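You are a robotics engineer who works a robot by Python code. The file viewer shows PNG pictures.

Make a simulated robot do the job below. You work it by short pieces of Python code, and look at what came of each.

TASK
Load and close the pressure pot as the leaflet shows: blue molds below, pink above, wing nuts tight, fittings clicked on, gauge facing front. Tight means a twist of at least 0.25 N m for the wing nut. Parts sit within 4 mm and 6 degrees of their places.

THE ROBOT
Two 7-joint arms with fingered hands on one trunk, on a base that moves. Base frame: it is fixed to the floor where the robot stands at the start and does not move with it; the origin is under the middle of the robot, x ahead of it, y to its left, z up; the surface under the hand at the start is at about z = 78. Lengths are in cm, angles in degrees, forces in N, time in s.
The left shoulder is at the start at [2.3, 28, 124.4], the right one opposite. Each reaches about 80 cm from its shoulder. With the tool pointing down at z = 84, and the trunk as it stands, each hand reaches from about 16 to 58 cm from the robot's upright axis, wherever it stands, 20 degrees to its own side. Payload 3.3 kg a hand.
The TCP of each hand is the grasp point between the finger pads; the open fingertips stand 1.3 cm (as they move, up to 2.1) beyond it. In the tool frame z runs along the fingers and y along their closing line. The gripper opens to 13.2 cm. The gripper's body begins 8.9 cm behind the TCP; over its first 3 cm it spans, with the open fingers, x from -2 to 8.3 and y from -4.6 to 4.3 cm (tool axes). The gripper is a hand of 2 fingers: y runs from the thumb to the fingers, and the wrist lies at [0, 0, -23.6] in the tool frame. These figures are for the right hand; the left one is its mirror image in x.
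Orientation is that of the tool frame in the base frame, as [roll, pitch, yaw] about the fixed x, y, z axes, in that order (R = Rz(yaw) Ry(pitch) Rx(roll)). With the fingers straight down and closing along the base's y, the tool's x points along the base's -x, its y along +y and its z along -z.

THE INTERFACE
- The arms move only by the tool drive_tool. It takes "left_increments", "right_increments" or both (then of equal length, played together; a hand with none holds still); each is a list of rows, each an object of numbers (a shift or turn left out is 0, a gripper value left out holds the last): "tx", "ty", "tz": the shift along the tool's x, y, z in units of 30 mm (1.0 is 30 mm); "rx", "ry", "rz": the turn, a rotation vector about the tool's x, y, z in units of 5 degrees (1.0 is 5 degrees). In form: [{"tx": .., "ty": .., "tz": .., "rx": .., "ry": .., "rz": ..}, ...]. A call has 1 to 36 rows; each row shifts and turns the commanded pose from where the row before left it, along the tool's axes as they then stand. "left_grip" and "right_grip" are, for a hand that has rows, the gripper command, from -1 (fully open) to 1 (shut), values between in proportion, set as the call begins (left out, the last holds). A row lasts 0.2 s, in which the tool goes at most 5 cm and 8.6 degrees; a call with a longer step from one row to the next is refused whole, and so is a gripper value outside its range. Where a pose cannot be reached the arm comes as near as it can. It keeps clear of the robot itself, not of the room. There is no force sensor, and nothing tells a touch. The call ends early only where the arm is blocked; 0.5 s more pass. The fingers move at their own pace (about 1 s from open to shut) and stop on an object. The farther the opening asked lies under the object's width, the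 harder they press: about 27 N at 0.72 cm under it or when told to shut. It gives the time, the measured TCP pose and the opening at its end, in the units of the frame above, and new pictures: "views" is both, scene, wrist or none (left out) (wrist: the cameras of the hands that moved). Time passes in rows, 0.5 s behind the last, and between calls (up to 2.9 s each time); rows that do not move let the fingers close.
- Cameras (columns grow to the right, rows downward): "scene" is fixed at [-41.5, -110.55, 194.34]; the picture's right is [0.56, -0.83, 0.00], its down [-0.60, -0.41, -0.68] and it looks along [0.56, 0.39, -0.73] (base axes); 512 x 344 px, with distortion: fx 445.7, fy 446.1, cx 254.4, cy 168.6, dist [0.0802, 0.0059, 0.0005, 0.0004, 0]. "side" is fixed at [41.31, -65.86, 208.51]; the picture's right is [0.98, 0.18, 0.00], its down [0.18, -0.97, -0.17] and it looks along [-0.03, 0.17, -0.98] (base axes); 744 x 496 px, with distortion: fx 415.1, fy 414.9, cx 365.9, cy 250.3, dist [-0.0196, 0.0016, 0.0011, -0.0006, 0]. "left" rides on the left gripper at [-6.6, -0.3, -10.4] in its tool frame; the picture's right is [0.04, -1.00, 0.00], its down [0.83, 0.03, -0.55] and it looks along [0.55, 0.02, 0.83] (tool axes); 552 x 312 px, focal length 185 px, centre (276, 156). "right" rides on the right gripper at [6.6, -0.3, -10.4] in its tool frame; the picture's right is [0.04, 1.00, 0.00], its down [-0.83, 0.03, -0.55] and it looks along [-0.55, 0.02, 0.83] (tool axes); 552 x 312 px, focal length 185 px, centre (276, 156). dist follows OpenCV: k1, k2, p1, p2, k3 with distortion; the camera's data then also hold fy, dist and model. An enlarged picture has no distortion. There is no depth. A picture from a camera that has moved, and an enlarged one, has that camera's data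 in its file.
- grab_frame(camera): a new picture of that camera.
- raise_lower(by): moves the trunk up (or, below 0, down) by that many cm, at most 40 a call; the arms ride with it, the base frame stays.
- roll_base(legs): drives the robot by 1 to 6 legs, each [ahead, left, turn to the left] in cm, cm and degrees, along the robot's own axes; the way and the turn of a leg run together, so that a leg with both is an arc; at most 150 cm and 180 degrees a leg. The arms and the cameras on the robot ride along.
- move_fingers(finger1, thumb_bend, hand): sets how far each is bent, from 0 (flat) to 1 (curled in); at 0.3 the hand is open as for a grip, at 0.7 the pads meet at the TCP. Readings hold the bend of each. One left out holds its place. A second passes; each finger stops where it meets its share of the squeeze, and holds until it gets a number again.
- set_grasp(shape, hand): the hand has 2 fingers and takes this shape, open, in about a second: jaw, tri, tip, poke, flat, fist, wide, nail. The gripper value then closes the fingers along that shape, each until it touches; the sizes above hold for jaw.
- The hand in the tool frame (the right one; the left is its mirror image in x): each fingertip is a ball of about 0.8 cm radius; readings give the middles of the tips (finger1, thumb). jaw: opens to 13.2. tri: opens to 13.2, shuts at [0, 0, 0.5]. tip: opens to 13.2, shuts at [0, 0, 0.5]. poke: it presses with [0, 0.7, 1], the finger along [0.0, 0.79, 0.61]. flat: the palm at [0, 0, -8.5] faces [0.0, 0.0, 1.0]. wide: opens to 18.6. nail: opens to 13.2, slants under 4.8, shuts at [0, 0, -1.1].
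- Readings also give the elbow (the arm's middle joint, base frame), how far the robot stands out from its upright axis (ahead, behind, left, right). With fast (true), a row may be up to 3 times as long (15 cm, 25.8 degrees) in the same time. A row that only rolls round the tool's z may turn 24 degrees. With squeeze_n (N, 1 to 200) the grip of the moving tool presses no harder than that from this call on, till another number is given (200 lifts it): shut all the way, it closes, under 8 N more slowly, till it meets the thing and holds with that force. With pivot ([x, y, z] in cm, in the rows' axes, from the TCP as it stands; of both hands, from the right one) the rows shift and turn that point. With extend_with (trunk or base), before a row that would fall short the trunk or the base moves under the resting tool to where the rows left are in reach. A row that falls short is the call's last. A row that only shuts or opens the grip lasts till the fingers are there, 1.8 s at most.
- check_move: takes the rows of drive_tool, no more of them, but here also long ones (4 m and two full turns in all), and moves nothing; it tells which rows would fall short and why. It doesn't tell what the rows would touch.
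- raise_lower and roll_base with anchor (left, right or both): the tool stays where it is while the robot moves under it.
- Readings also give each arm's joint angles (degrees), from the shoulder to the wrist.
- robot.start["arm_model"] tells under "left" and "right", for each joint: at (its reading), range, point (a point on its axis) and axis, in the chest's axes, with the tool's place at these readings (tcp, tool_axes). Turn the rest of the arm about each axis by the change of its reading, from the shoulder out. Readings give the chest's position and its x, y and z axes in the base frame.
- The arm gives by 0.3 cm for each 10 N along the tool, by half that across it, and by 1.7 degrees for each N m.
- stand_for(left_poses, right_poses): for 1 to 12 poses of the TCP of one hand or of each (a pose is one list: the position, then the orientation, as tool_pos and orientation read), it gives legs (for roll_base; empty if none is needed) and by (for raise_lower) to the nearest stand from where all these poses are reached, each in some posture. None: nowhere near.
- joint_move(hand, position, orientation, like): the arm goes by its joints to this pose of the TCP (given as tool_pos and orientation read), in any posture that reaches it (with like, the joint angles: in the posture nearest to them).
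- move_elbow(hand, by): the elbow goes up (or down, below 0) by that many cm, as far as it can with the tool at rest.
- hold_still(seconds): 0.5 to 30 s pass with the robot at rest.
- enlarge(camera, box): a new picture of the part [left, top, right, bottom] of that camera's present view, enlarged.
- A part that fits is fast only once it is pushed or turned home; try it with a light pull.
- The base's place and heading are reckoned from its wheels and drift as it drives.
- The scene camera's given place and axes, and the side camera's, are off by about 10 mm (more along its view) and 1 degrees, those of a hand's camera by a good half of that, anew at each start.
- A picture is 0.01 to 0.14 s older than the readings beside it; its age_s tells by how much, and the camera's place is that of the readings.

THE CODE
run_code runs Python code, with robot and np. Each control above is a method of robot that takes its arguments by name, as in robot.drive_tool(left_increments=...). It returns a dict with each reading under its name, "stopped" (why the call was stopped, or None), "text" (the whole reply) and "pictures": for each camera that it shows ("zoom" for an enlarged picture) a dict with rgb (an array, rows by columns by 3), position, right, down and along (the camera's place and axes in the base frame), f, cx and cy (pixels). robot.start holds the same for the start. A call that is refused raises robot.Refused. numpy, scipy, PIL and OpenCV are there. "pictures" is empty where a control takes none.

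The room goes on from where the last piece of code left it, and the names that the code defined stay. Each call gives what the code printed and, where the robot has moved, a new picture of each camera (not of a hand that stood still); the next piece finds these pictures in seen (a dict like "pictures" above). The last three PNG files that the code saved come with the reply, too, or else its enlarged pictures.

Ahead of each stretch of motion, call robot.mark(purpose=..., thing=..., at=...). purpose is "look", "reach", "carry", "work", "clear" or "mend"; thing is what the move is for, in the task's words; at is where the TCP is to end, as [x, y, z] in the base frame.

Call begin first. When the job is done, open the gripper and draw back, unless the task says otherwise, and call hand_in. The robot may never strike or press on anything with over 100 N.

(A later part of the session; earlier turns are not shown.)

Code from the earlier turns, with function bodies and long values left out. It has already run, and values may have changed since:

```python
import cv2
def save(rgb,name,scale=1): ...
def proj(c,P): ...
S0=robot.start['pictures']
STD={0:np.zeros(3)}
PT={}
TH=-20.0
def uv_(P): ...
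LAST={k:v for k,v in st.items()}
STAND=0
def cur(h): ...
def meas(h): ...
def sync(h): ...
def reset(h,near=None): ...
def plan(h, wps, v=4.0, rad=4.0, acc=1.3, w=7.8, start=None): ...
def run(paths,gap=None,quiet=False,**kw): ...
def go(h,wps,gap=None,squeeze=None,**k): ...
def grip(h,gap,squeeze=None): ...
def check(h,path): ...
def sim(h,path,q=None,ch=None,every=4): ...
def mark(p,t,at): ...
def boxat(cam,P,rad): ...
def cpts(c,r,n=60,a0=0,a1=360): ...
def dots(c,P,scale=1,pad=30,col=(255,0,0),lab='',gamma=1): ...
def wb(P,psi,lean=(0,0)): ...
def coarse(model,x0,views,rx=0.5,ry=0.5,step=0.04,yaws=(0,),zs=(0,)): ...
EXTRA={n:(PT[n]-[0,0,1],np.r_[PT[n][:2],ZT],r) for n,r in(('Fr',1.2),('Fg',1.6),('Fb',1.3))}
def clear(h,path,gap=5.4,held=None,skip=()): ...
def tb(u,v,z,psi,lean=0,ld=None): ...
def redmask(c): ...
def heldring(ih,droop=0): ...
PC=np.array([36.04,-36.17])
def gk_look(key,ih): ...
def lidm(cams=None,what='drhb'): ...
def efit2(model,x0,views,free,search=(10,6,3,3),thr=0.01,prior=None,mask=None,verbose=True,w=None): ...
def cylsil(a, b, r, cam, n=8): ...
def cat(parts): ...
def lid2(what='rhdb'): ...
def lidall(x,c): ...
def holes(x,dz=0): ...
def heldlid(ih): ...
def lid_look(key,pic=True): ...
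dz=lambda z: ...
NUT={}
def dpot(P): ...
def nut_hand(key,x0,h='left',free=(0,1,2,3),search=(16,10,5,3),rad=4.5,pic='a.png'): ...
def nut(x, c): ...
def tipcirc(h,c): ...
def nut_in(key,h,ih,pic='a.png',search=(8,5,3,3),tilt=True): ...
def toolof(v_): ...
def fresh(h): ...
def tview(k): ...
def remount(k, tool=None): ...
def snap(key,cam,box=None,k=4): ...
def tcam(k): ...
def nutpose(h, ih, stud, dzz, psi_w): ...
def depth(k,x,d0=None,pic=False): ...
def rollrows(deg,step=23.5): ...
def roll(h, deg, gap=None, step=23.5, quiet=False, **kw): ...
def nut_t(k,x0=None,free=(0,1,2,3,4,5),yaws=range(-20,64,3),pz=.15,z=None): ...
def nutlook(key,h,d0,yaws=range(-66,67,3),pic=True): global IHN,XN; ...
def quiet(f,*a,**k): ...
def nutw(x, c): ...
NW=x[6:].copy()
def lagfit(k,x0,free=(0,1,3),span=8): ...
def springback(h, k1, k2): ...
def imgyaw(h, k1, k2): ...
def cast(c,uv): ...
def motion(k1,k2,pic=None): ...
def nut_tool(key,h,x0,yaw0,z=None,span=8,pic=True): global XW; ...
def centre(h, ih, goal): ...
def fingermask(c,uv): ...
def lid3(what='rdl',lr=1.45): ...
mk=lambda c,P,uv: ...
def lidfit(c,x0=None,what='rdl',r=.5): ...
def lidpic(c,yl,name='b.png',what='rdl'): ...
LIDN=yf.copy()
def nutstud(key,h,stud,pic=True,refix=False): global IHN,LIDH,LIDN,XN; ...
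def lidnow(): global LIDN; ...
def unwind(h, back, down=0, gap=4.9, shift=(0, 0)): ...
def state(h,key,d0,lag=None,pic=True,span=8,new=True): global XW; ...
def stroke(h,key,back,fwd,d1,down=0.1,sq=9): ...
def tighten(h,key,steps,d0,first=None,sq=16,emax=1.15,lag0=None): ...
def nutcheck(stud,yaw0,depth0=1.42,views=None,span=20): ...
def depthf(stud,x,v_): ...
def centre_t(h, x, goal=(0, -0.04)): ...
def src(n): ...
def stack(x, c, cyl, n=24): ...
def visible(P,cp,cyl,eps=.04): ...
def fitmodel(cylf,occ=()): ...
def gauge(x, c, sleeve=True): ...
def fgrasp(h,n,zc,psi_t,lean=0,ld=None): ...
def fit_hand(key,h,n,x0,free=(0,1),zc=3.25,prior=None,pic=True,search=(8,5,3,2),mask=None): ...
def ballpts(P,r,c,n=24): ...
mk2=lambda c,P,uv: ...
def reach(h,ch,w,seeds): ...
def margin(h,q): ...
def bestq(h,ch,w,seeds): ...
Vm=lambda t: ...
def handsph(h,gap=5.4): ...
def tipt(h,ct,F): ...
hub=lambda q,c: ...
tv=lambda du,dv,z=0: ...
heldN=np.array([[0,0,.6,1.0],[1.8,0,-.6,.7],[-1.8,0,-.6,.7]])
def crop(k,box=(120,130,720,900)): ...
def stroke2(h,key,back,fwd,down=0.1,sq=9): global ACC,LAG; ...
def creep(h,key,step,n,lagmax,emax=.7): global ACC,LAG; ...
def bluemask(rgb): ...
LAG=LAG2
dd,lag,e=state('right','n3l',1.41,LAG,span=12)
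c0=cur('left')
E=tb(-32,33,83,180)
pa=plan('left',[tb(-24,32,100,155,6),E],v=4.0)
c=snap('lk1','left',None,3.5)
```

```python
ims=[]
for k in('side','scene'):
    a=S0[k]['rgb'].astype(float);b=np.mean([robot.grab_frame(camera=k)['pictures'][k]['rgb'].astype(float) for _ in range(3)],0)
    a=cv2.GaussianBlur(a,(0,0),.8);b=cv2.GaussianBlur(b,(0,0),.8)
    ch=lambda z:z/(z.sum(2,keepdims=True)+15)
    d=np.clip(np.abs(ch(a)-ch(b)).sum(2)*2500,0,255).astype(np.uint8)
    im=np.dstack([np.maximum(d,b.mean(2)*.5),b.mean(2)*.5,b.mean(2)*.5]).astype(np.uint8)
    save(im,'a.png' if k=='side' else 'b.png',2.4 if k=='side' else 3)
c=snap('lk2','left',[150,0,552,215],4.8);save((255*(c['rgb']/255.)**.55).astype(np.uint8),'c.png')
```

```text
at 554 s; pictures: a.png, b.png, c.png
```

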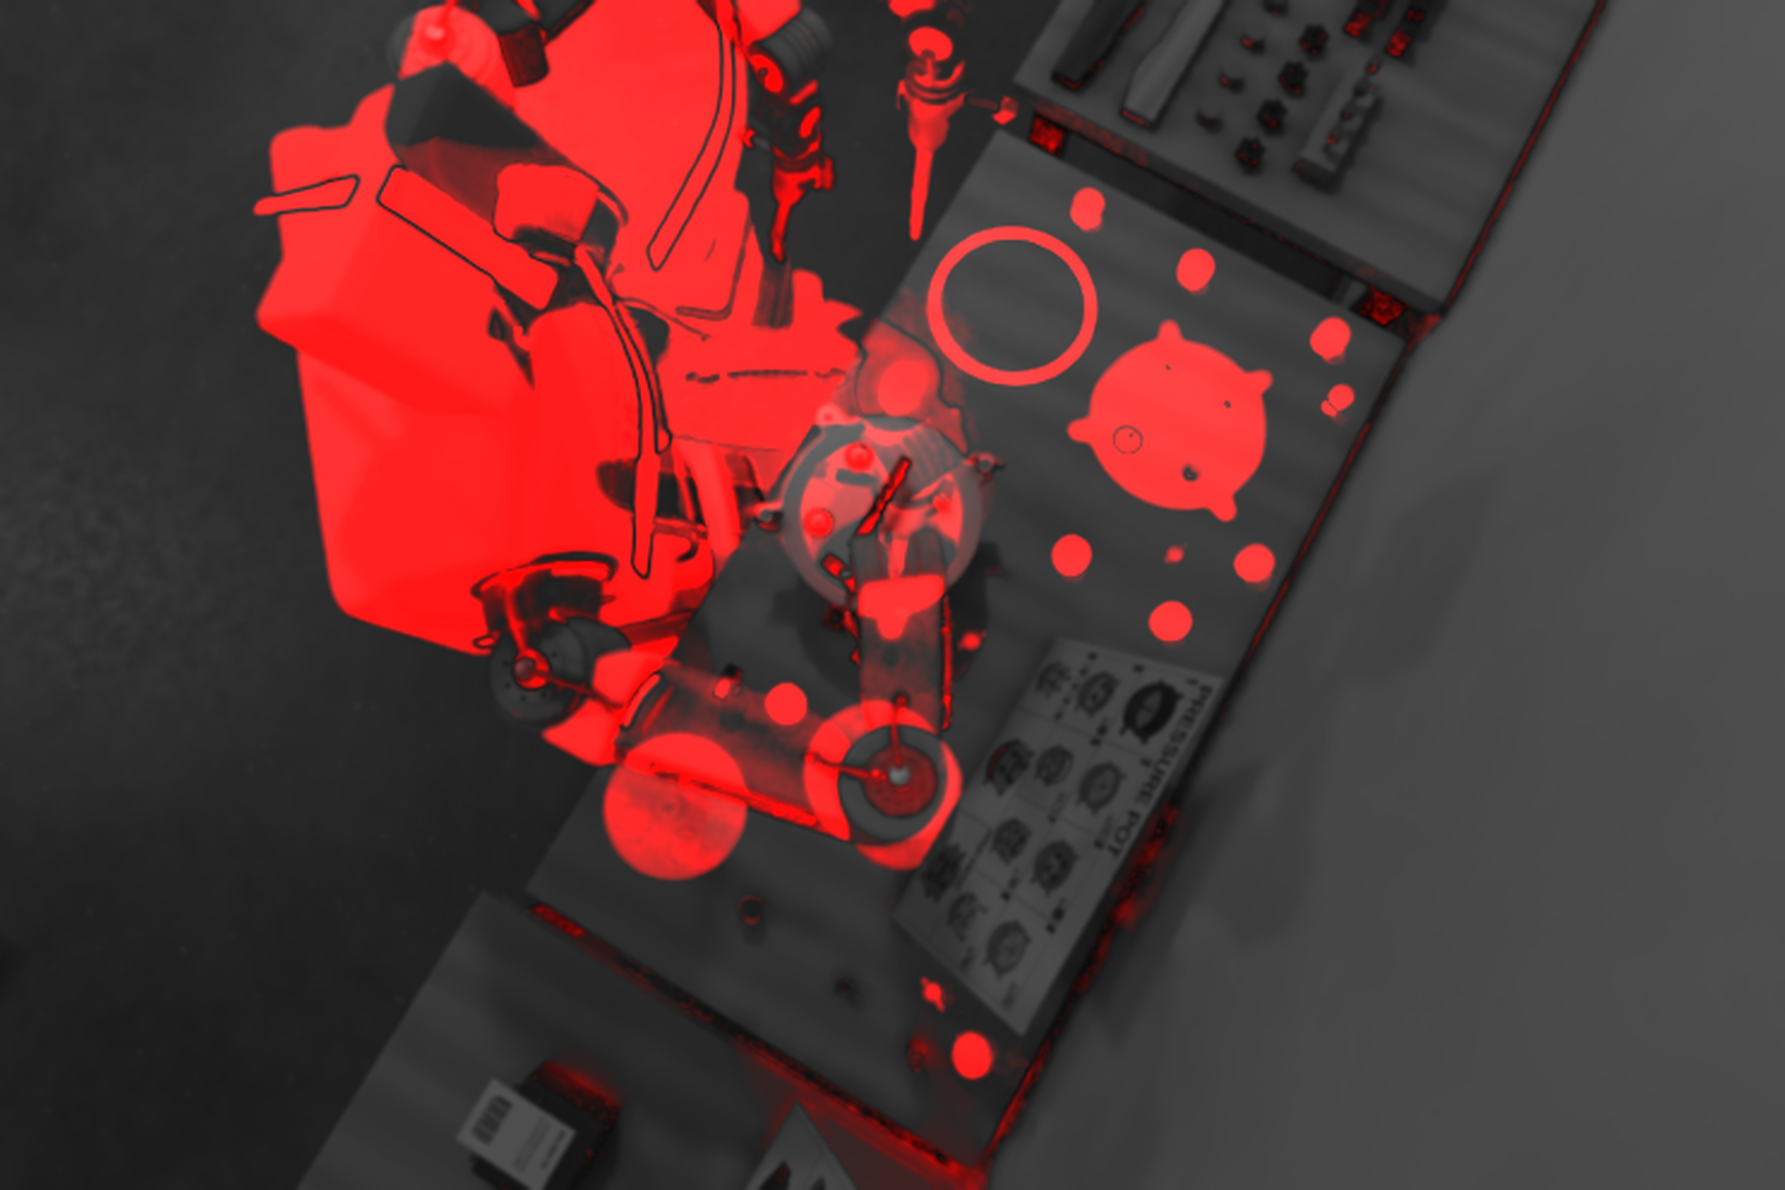

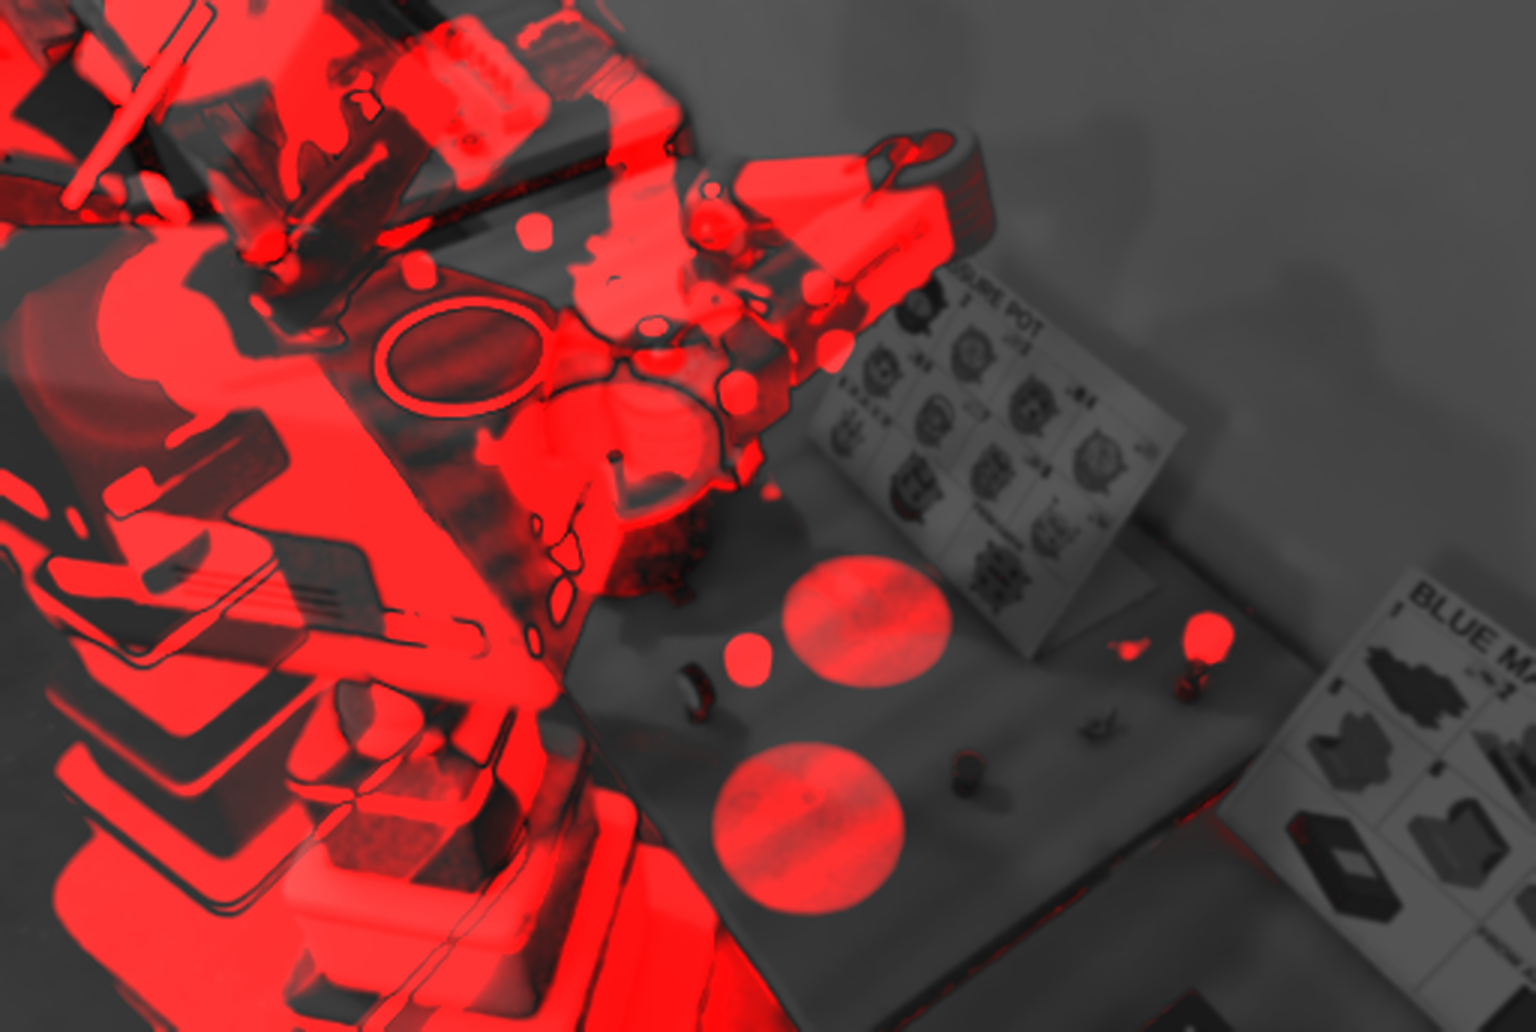

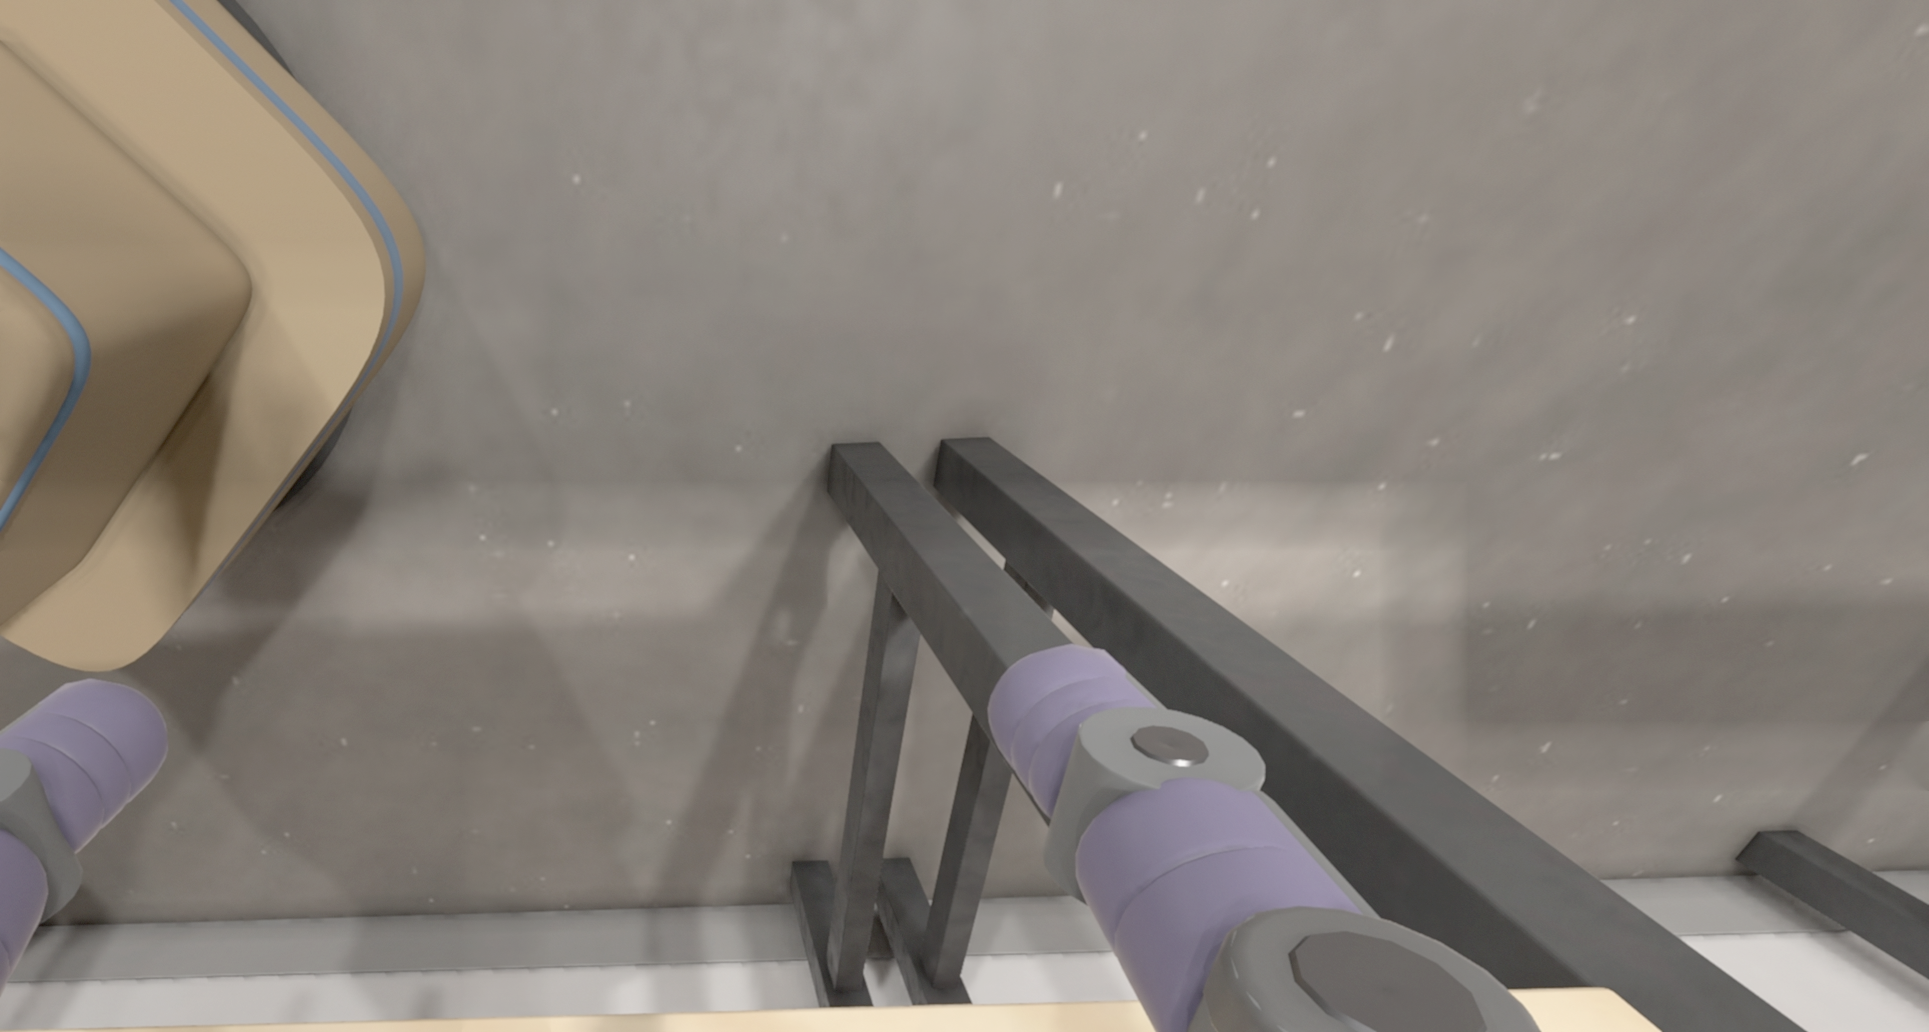

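```python
sd=snap('_sd','side',boxat('side',np.r_[PC,93.5],17),6);m=lid3('rdl',1.4)
print(LIDN[:6].round(2))
y=efit2(m,LIDN,[sd],[0,1,3],search=(12,8,5,3));print(y[:6].round(2))
y2=efit2(m,y,[sd],[0,1,2,3],search=(5,3));print(y2[:6].round(2))
P=np.vstack([m(LIDN,sd)[0]]+[cpts(PT[k],.3,8)[0] for k in('SFL','SFR','SBL','Kg','Kb','Kw')])
dots(sd,P,1300,pad=60,gamma=.8).save('a.png')
c=snap('r30','right',None,4);P=m(LIDN,c)[0];uv=proj(c,P);k=(~fingermask(c,uv))&(uv[:,1]>0)&(uv[:,0]<2208)&((P-c['position'])@c['along']>1)
yh=efit2(m,LIDN,[c],[0,1,2,3,4,5],search=(12,8,5,3,3),prior={3:.3,4:.3,5:.3},mask=mk);print(yh[:6].round(2),(holes(yh)-holes(LIDN)).round(2))
dots(c,P[k],1400,pad=10,gamma=.8).save('b.png')
```

```text
[ 36.13 -36.12  93.18  69.95  -0.01   0.11]
efit n [237] med 0.34 inl 0.86
[ 35.93 -36.22  93.18  69.91  -0.01   0.11]
efit n [238] med 0.27 inl 0.87
[ 35.92 -36.18  93.05  69.93  -0.01   0.11]
efit n [67] med 0.27 inl 0.93
[ 35.98 -36.24  93.2   69.81  -0.08   0.07] [[-0.16 -0.09  0.  ]
 [-0.13 -0.11  0.02]
 [-0.13 -0.15  0.04]
 [-0.19 -0.14  0.01]]
at 554 s; pictures: a.png, b.png
```

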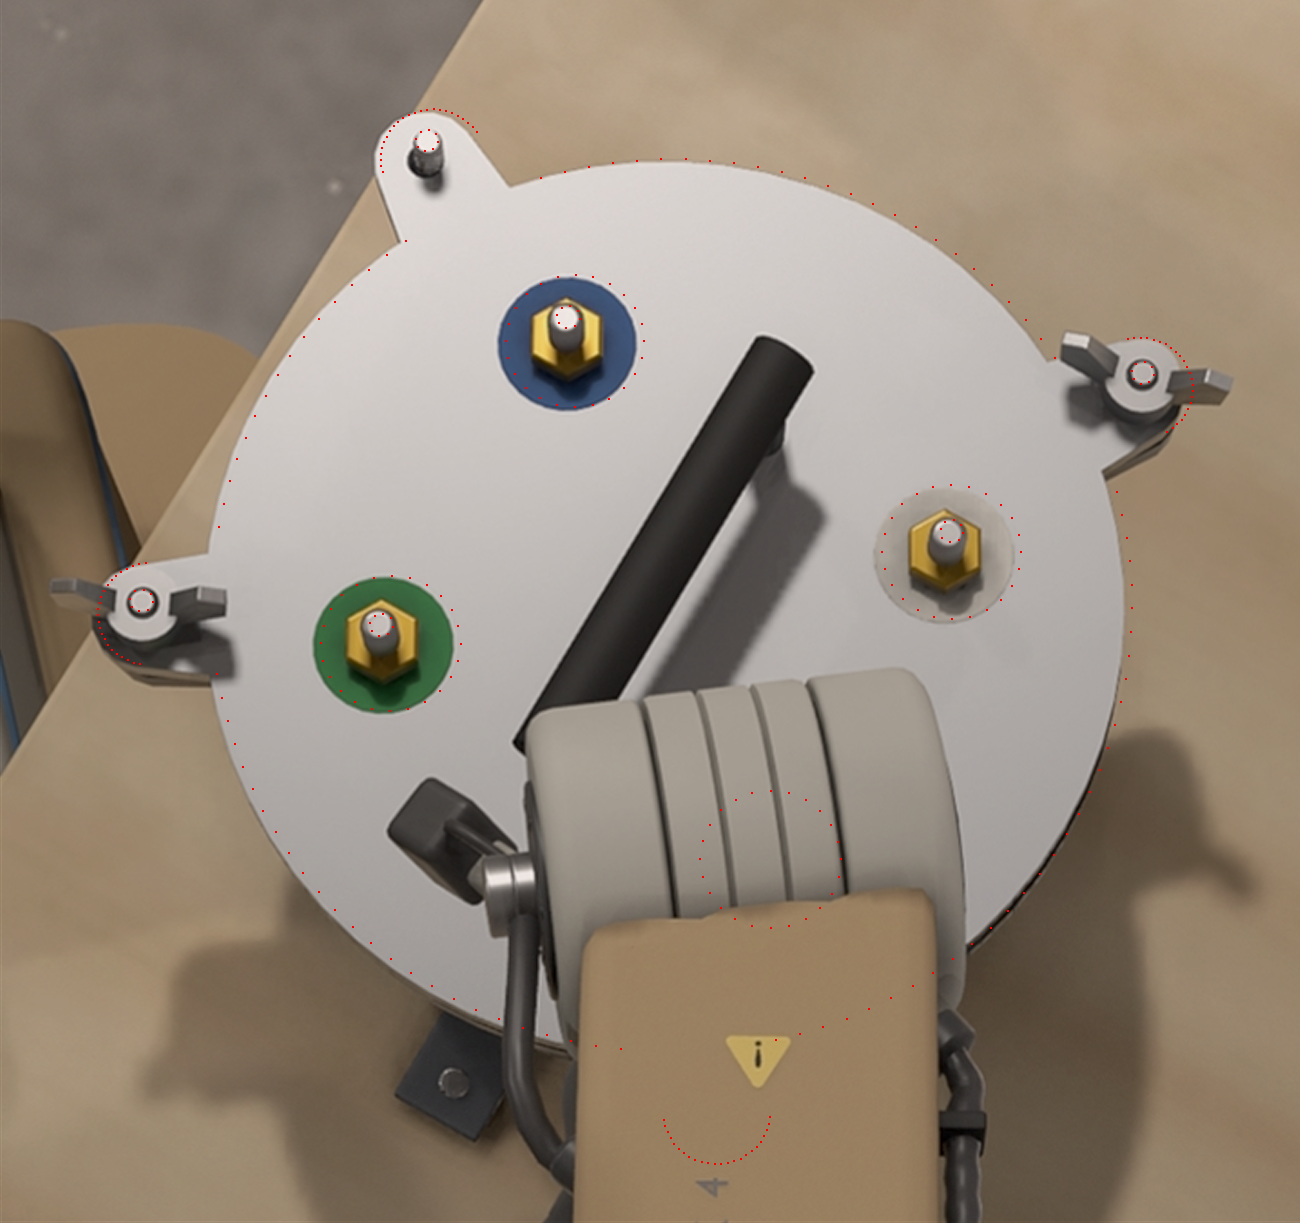

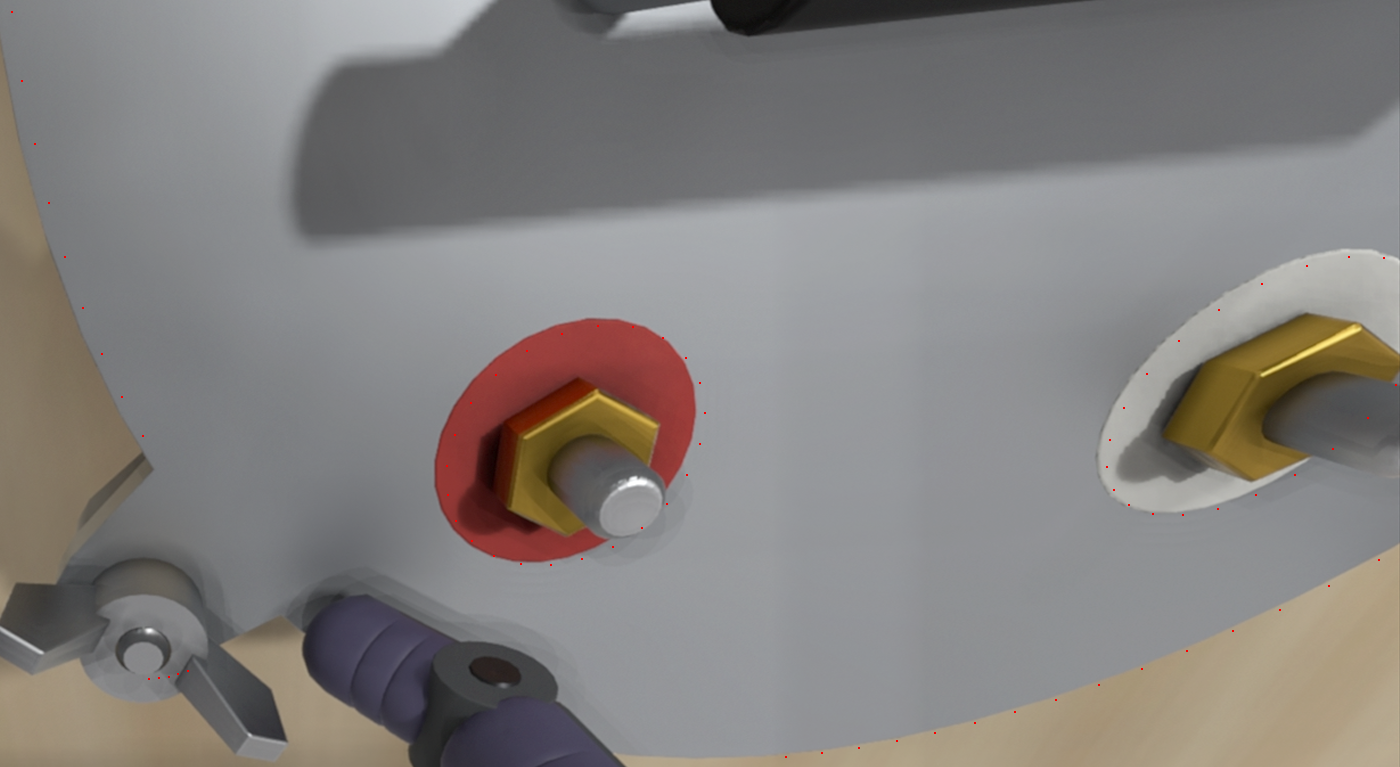

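```python
LIDN[:4]=[35.95,-36.22,93.18,69.9];print(uv_(LIDN[:3]))
sync('right');c0=cur('right')
G=wb(NUT['N4'][:3]+[0,0,1.40],-42+TH);H=G+dz(3.2)
wps=[c0+dz(4.9),tb(14,-19,98.5,-160),tb(18,-32,91.5,-115),tb(22.5,-48,86,-60),H+dz(1.2),H]
pa=plan('right',wps,v=4.5);full=np.vstack([pa,plan('right',[G],start=H)])
q=sim('right',full,every=4);print(len(pa));r=check('right',full);clear('right',pa[3:],4.9,skip=('N4',));clear('right',pa[3:],3.5)
```

```text
[-0.07429448 -0.11749609 93.18      ]
0 [  38.8  -48.6   95.6 -207.2    0.1   -0.2] [ 103.   39. -113.  124.  -72.   -1.  134.] 0.02 elbow [ 42. -68. 133.]
4 [  41.1  -55.4   98.8 -187.3    0.    -0. ] [ 111.   53. -115.  127.  -76.    4.  102.] 0.0 elbow [ 39. -75. 134.]
8 [  41.6  -65.    94.8 -156.4    0.     0. ] [ 110.   72. -122.  124.  -75.   -3.   50.] 0.0 elbow [ 34. -83. 131.]
12 [  41.1  -74.3   90.5 -125.5    0.     0. ] [ 108.   89. -127.  115.  -72.   -8.   -6.] 0.0 elbow [ 28. -88. 128.]
16 [ 40.4 -83.6  87.5 -94.6   0.    0. ] [ 105.   99. -128.  100.  -67.   -6.  -61.] 0.0 elbow [ 23. -90. 126.]
20 [ 40.9 -91.5  84.3 -65.6   0.    0. ] [  99.   96. -136.   79.  -53.    6. -105.] 0.0 elbow [ 24. -89. 126.]
24 [ 41.1 -92.4  80.3 -62.    0.    0. ] [  86.   86. -144.   73.  -33.   14. -100.] 0.0 elbow [ 28. -88. 126.]
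25 [ 41.1 -92.4  79.5 -62.    0.    0. ] [  84.   84. -145.   72.  -30.   16.  -97.] 0.0 elbow [ 29. -87. 126.]
23
check 26 every row is in reach
right fingertips at the last pose, as now bent (base frame): [[38.2, -93.9, 78.8], [44.0, -90.8, 78.8]]
clear {'leaf': (4.0, 4, [22.0, -46.0, 87.0]), 'pot': (3.5, 1, [11.0, -15.0, 99.0]), 'bench': (3.1, 0, [25.0, -52.0, 83.0]), 'nutBR': (1.3, 1, [11.0, -15.0, 99.0])}
clear {'leaf': (4.0, 4, [22.0, -46.0, 87.0]), 'pot': (3.6, 1, [11.0, -15.0, 99.0]), 'bench': (3.1, 0, [25.0, -52.0, 83.0]), 'N4': (0.7, 0, [25.0, -52.0, 83.0]), 'nutBR': (1.5, 1, [11.0, -15.0, 99.0])}
at 554 s; pictures: scene, side
```

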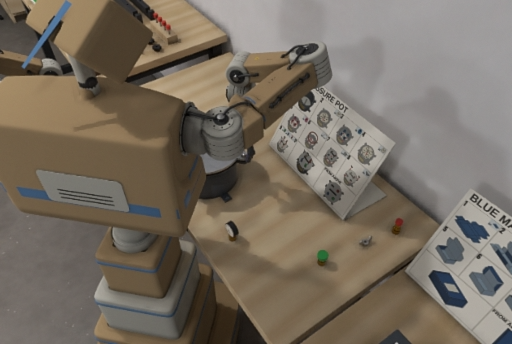

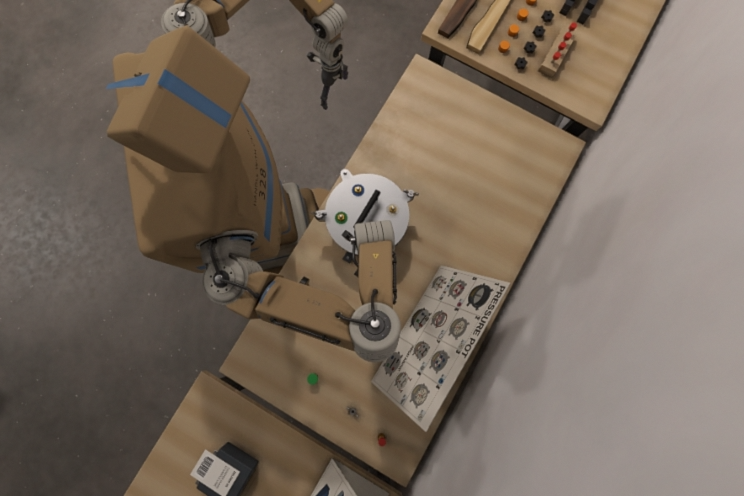

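```python
mark('reach','wing nut',G)
run({'right':pa})
c=snap('n40','right',[215,60,345,200],6);x=np.r_[NUT['N4'][:6],NW]
x=coarse(lambda q:nutw(q,c),x,[c],rx=.6,ry=.6,step=.08);x=efit2(nutw,x,[c],[0,1,3],search=(6,4,3,2),thr=.006);print((x[:4]-NUT['N4'][:4]).round(2))
dots(c,nutw(x,c)[0],500,pad=90,gamma=.8).save('a.png')
c=snap('lk3','right',None,3.5);save((255*(c['rgb']/255.)**.6).astype(np.uint8),'b.png')
```

```text
right t 559.3 meas [ 41.01 -92.42  82.45 -61.8    0.35   0.19] err [-0.12 -0.05 -0.23  0.18  0.35  0.19] gap 5.03 q [89.9, 93.0, -133.7, 76.7, -46.7, 9.1, -107.0] elb [25.76, -89.12, 126.46]
efit n [128] med 0.65 inl 0.71
[ 0.01  0.1   0.   -0.11]
at 559 s; pictures: scene, right, side, a.png, b.png
```

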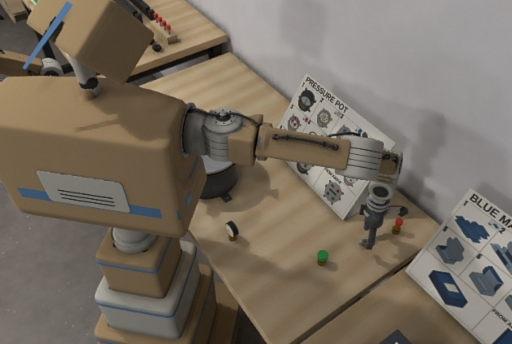

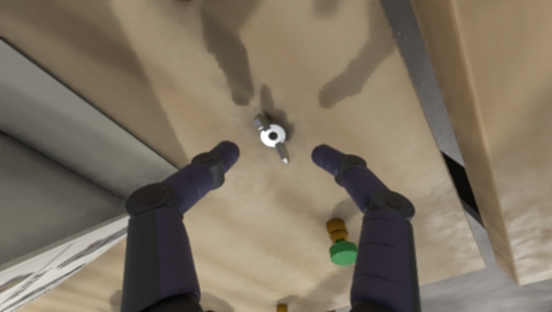

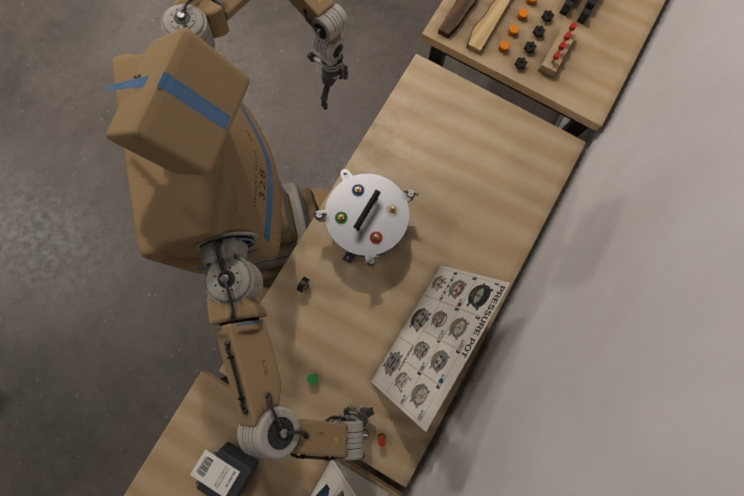

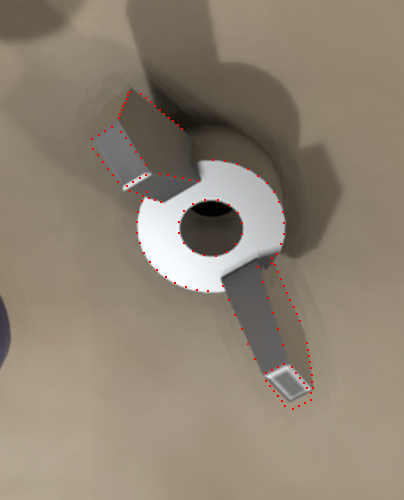

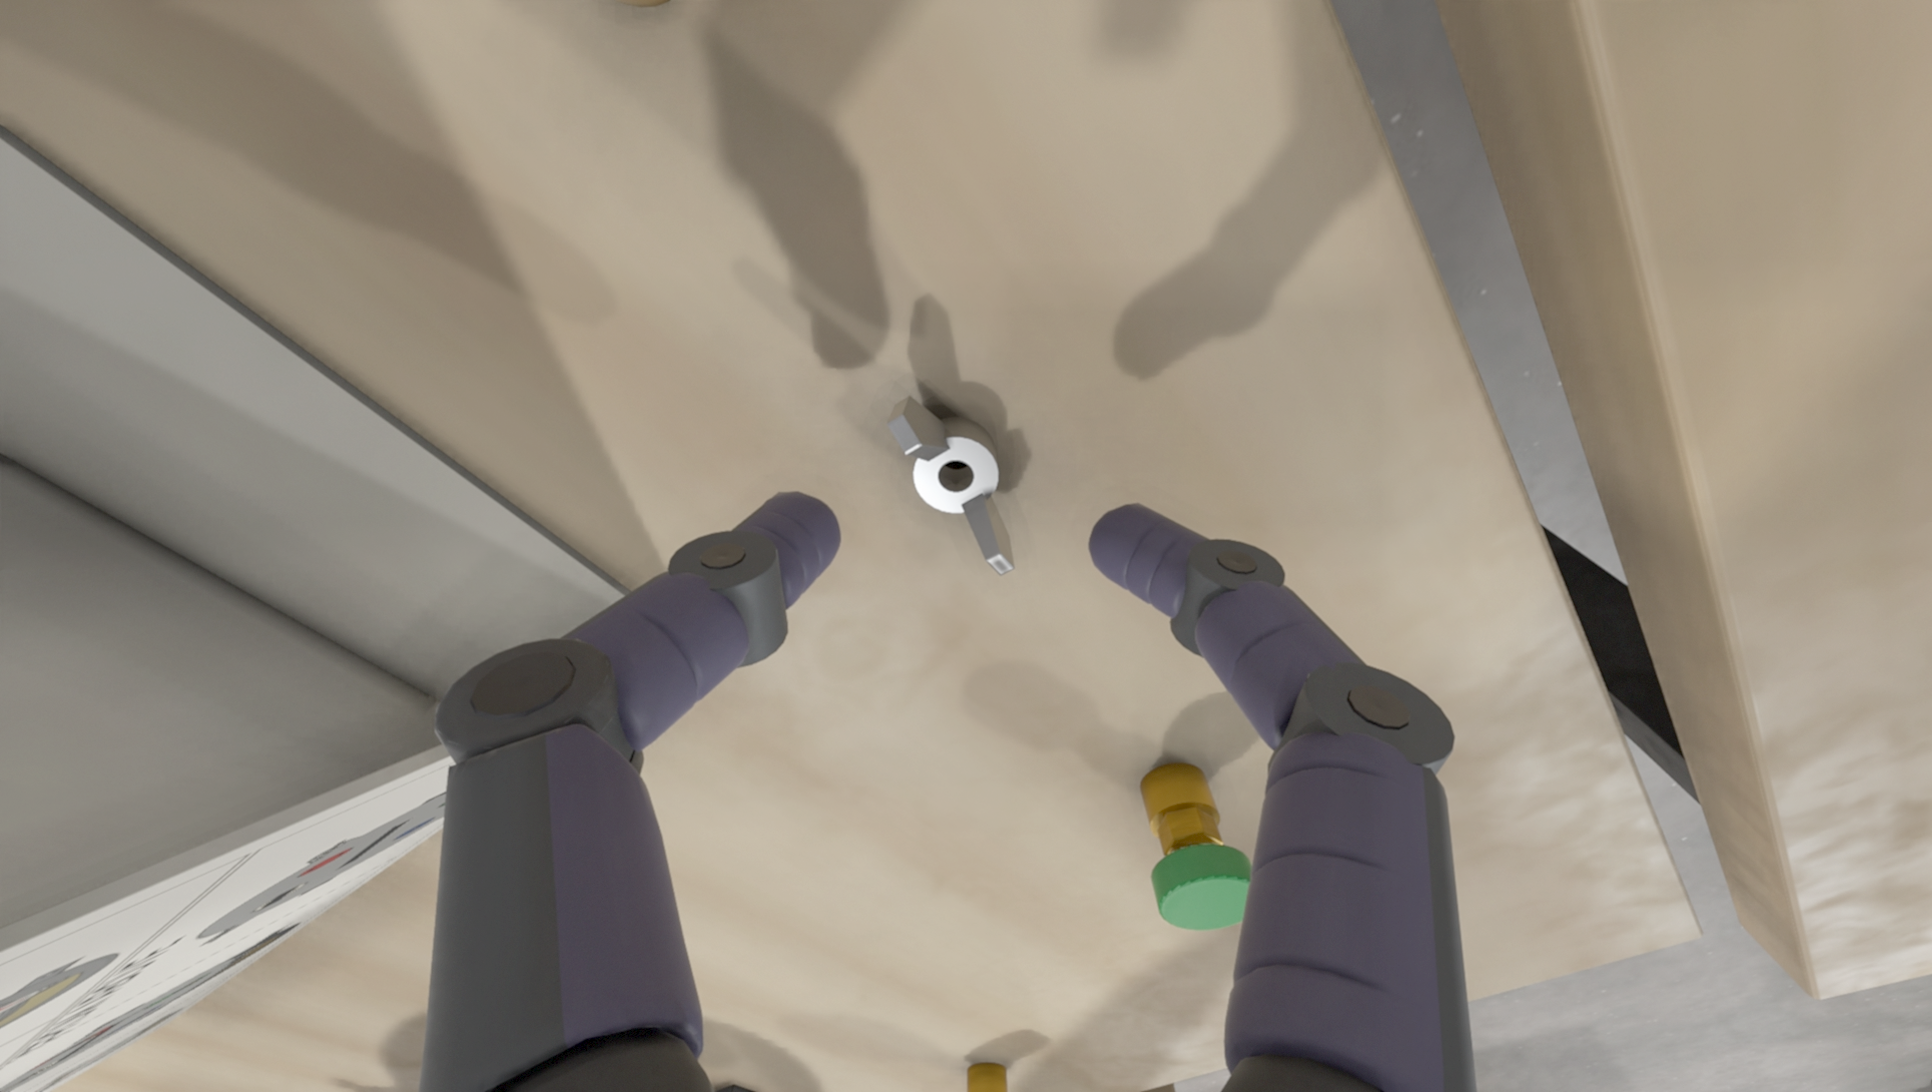

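```python
G=wb(x[:3]+[0,0,1.42],-27+TH)
go('right',[G+dz(1.8)+[0,0,0,-3,0,0],G],v=1.5,gap=3.5)
XN,IHN,im=nut_tool('n41','right',[0,0,-1.35],x[3]-(-27+TH),z=-1.33)
print(LAST['right_fingertips'])
```

```text
right t 560.5 meas [ 41.2  -92.47  79.39 -46.8    0.28  -0.01] err [ 0.05 -0.19 -0.11  0.18  0.28 -0.01] gap 3.6 q [81.5, 86.2, -139.2, 72.8, -33.0, 14.0, -114.8] elb [27.94, -87.96, 125.61]
n41 in hand [ 0.02 -0.09 -1.32 19.33]
[[-0.02, 2.41, 0.52], [0.01, -2.64, 0.46]]
at 560 s; pictures: scene, right, side, a.png
```

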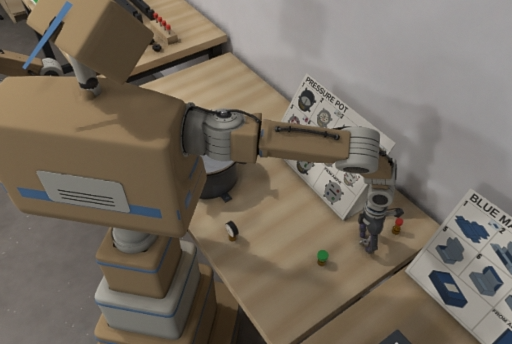

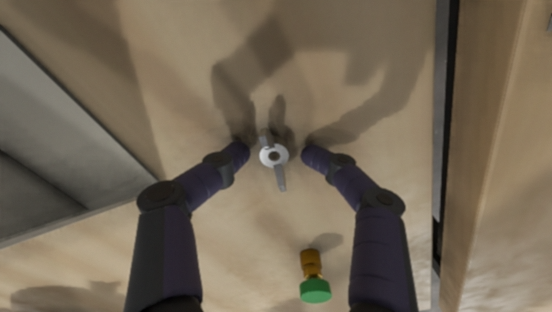

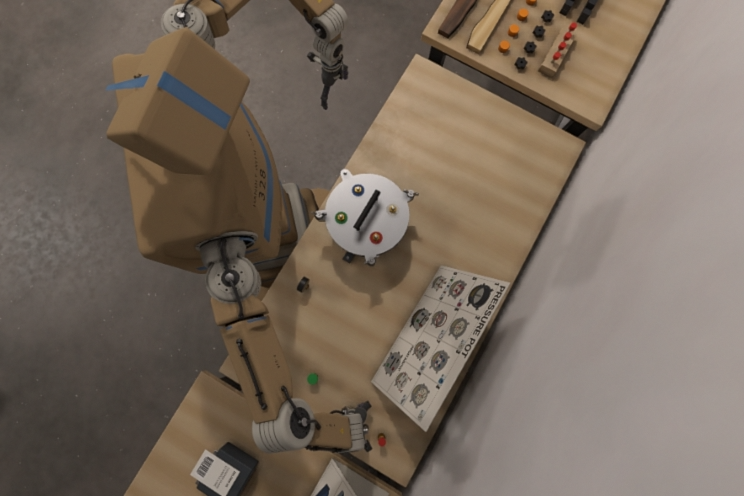

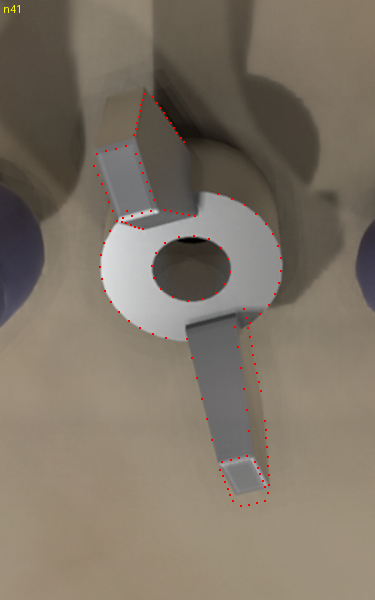

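```python
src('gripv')
grip('right',1.55,5)
XN,IHN,im=nut_tool('n42','right',XN,XN[3],z=XN[2])
```

```text
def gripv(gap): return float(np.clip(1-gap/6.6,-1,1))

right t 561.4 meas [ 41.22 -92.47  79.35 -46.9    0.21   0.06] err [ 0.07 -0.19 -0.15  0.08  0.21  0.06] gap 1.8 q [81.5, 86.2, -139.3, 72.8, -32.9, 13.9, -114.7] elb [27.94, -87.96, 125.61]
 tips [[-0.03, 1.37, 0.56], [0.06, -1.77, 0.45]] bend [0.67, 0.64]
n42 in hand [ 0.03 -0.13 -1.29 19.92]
at 561 s; pictures: scene, right, side, a.png
```

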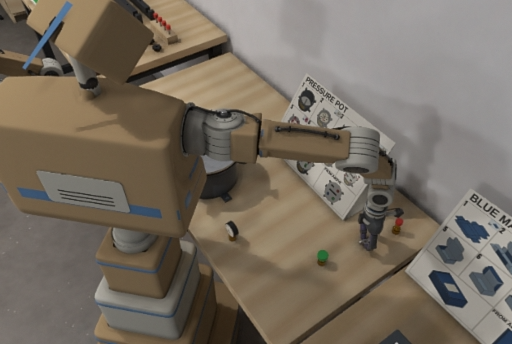

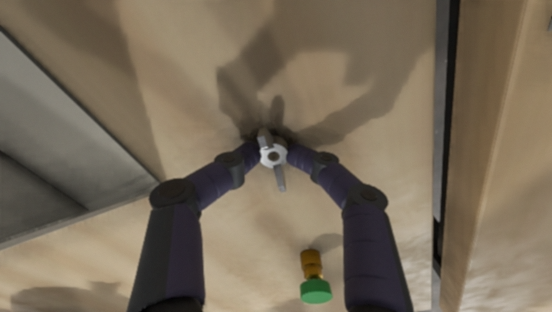

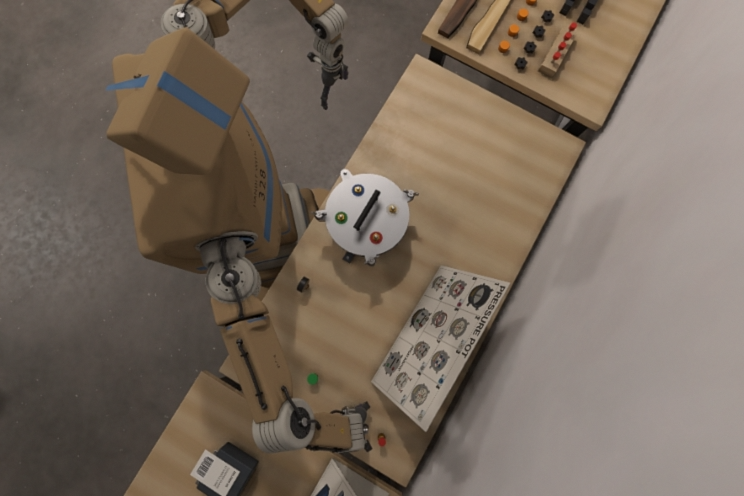

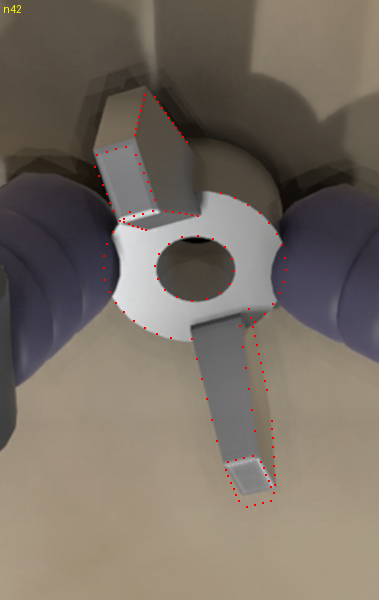

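```python
EXTRA.pop('N4',None)
c0=cur('right');E=nutpose('right',IHN,'SFL',.45,128+TH)
wps=[(c0+dz(2.6),1.2),tb(22,-45,87,-18),tb(17,-28,93,20),tb(12,-14,100.2,55),tb(2,0,101.8,88),tb(-7,6,101.2,115),E+dz(2),E]
pa=plan('right',wps,v=4.5);q=sim('right',pa,every=3);print(len(pa));r=check('right',pa)
clear('right',pa[2:-3],1.8,held=heldN)
```

```text
0 [ 41.1 -92.3  80.3 -47.    0.    0. ] [  83.   87. -138.   73.  -36.   14. -116.] 0.0 elbow [ 28. -88. 126.]
3 [ 40.8 -87.7  85.2 -41.2   0.    0. ] [  95.   97. -127.   89.  -58.   -0. -122.] 0.01 elbow [ 24. -90. 126.]
6 [ 41.1 -76.7  89.8 -20.1   0.    0. ] [  99.   92. -119.  111.  -71.   -7. -118.] 0.0 elbow [ 27. -89. 127.]
9 [ 41.7 -66.3  93.5   2.5   0.    0. ] [ 102.   75. -116.  122.  -76.   -5. -113.] 0.0 elbow [ 33. -84. 129.]
12 [ 41.8 -56.7  98.2  25.1   0.    0. ] [ 107.   56. -111.  125.  -79.    3. -114.] 0.0 elbow [ 39. -76. 132.]
15 [ 40.1 -46.1 100.8  47.7   0.    0. ] [ 108.   35. -106.  119.  -78.    9. -121.] 0.0 elbow [ 41. -66. 135.]
18 [ 36.6 -35.3 101.7  70.3   0.    0. ] [ 108.   13. -104.  106.  -76.   13. -134.] 0.0 elbow [ 40. -55. 136.]
21 [ 31.3 -27.9 101.1  92.9   0.    0. ] [ 108.   -4. -104.   96.  -73.   16. -149.] 0.0 elbow [ 37. -47. 136.]
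24 [ 26.9 -24.3  97.2 108.    0.    0. ] [ 104.  -15. -108.   89.  -69.   13. -160.] 0.0 elbow [ 34. -43. 134.]
25 [ 26.9 -24.3  96.3 108.    0.    0. ] [ 103.  -15. -108.   89.  -68.   13. -160.] 0.01 elbow [ 34. -42. 133.]
26
check 26 every row is in reach
right fingertips at the last pose, as now bent (base frame): [[28.2, -23.9, 95.8], [25.2, -24.9, 95.9]]
clear {'leaf': (3.6, 4, [24.0, -50.0, 83.0]), 'pot': (3.8, 24, [6.0, -5.0, 101.0]), 'bench': (3.4, 24, [24.0, -50.0, 83.0]), 'handle': (1.6, 24, [-1.0, 2.0, 102.0]), 'nutBR': (2.1, 0, [10.0, -12.0, 100.0])}
at 561 s; pictures: scene, side
```

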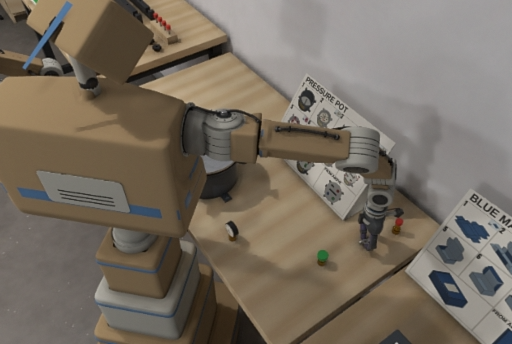

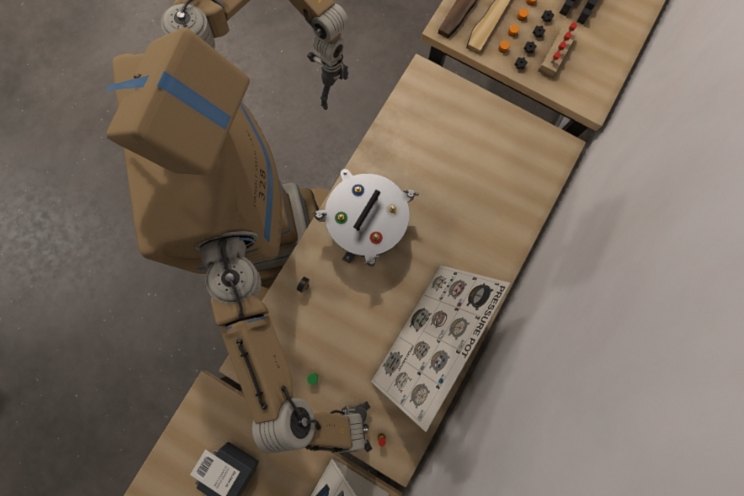

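```python
sd=snap('lidall','side',boxat('side',np.r_[PC,93.5],17),6);m=lid3('rdl',1.4)
LIDN=efit2(m,LIDN,[sd],[0,1,3],search=(5,3,2));print(LIDN[:6].round(2))
for s_,y_ in(('SBL',-21.5),('SFR',4.8),('SBR',38.4)): nutcheck(s_,y_,views=[1])
mark('carry','wing nut',E)
run({'right':pa})
d=nutstud('n43','right','SFL',pic=True)
c=snap('lk4','right',None,3.5);save((255*(c['rgb']/255.)**.6).astype(np.uint8),'b.png')
```

```text
efit n [285] med 0.27 inl 0.86
[ 35.93 -36.22  93.18  69.89  -0.01   0.11]
SBL offset [-0.   0.  -1.3] yaw world -6.0
SFR offset [-0.01 -0.01 -1.35] yaw world 6.4
SBR offset [-0.01 -0.01 -1.42] yaw world 38.5
right t 567.7 meas [ 26.96 -24.32  96.29 108.1    0.16   0.16] err [ 0.03 -0.04 -0.02  0.08  0.16  0.16] gap 1.62 q [106.7, -15.8, -112.4, 91.5, -62.5, 14.9, -156.4] elb [33.62, -42.51, 135.05]
efit n [127] med 0.28 inl 0.85
in hand [ 0.01 -0.09 -1.39 23.95] stud shift [-0.14 -0.17  0.04] nut-stud [0.2  0.16 0.29] lid tilt [-0.01  0.11] lugs [93.18 93.16 93.17 93.21]
at 568 s; pictures: scene, right, side, a.png, b.png
```

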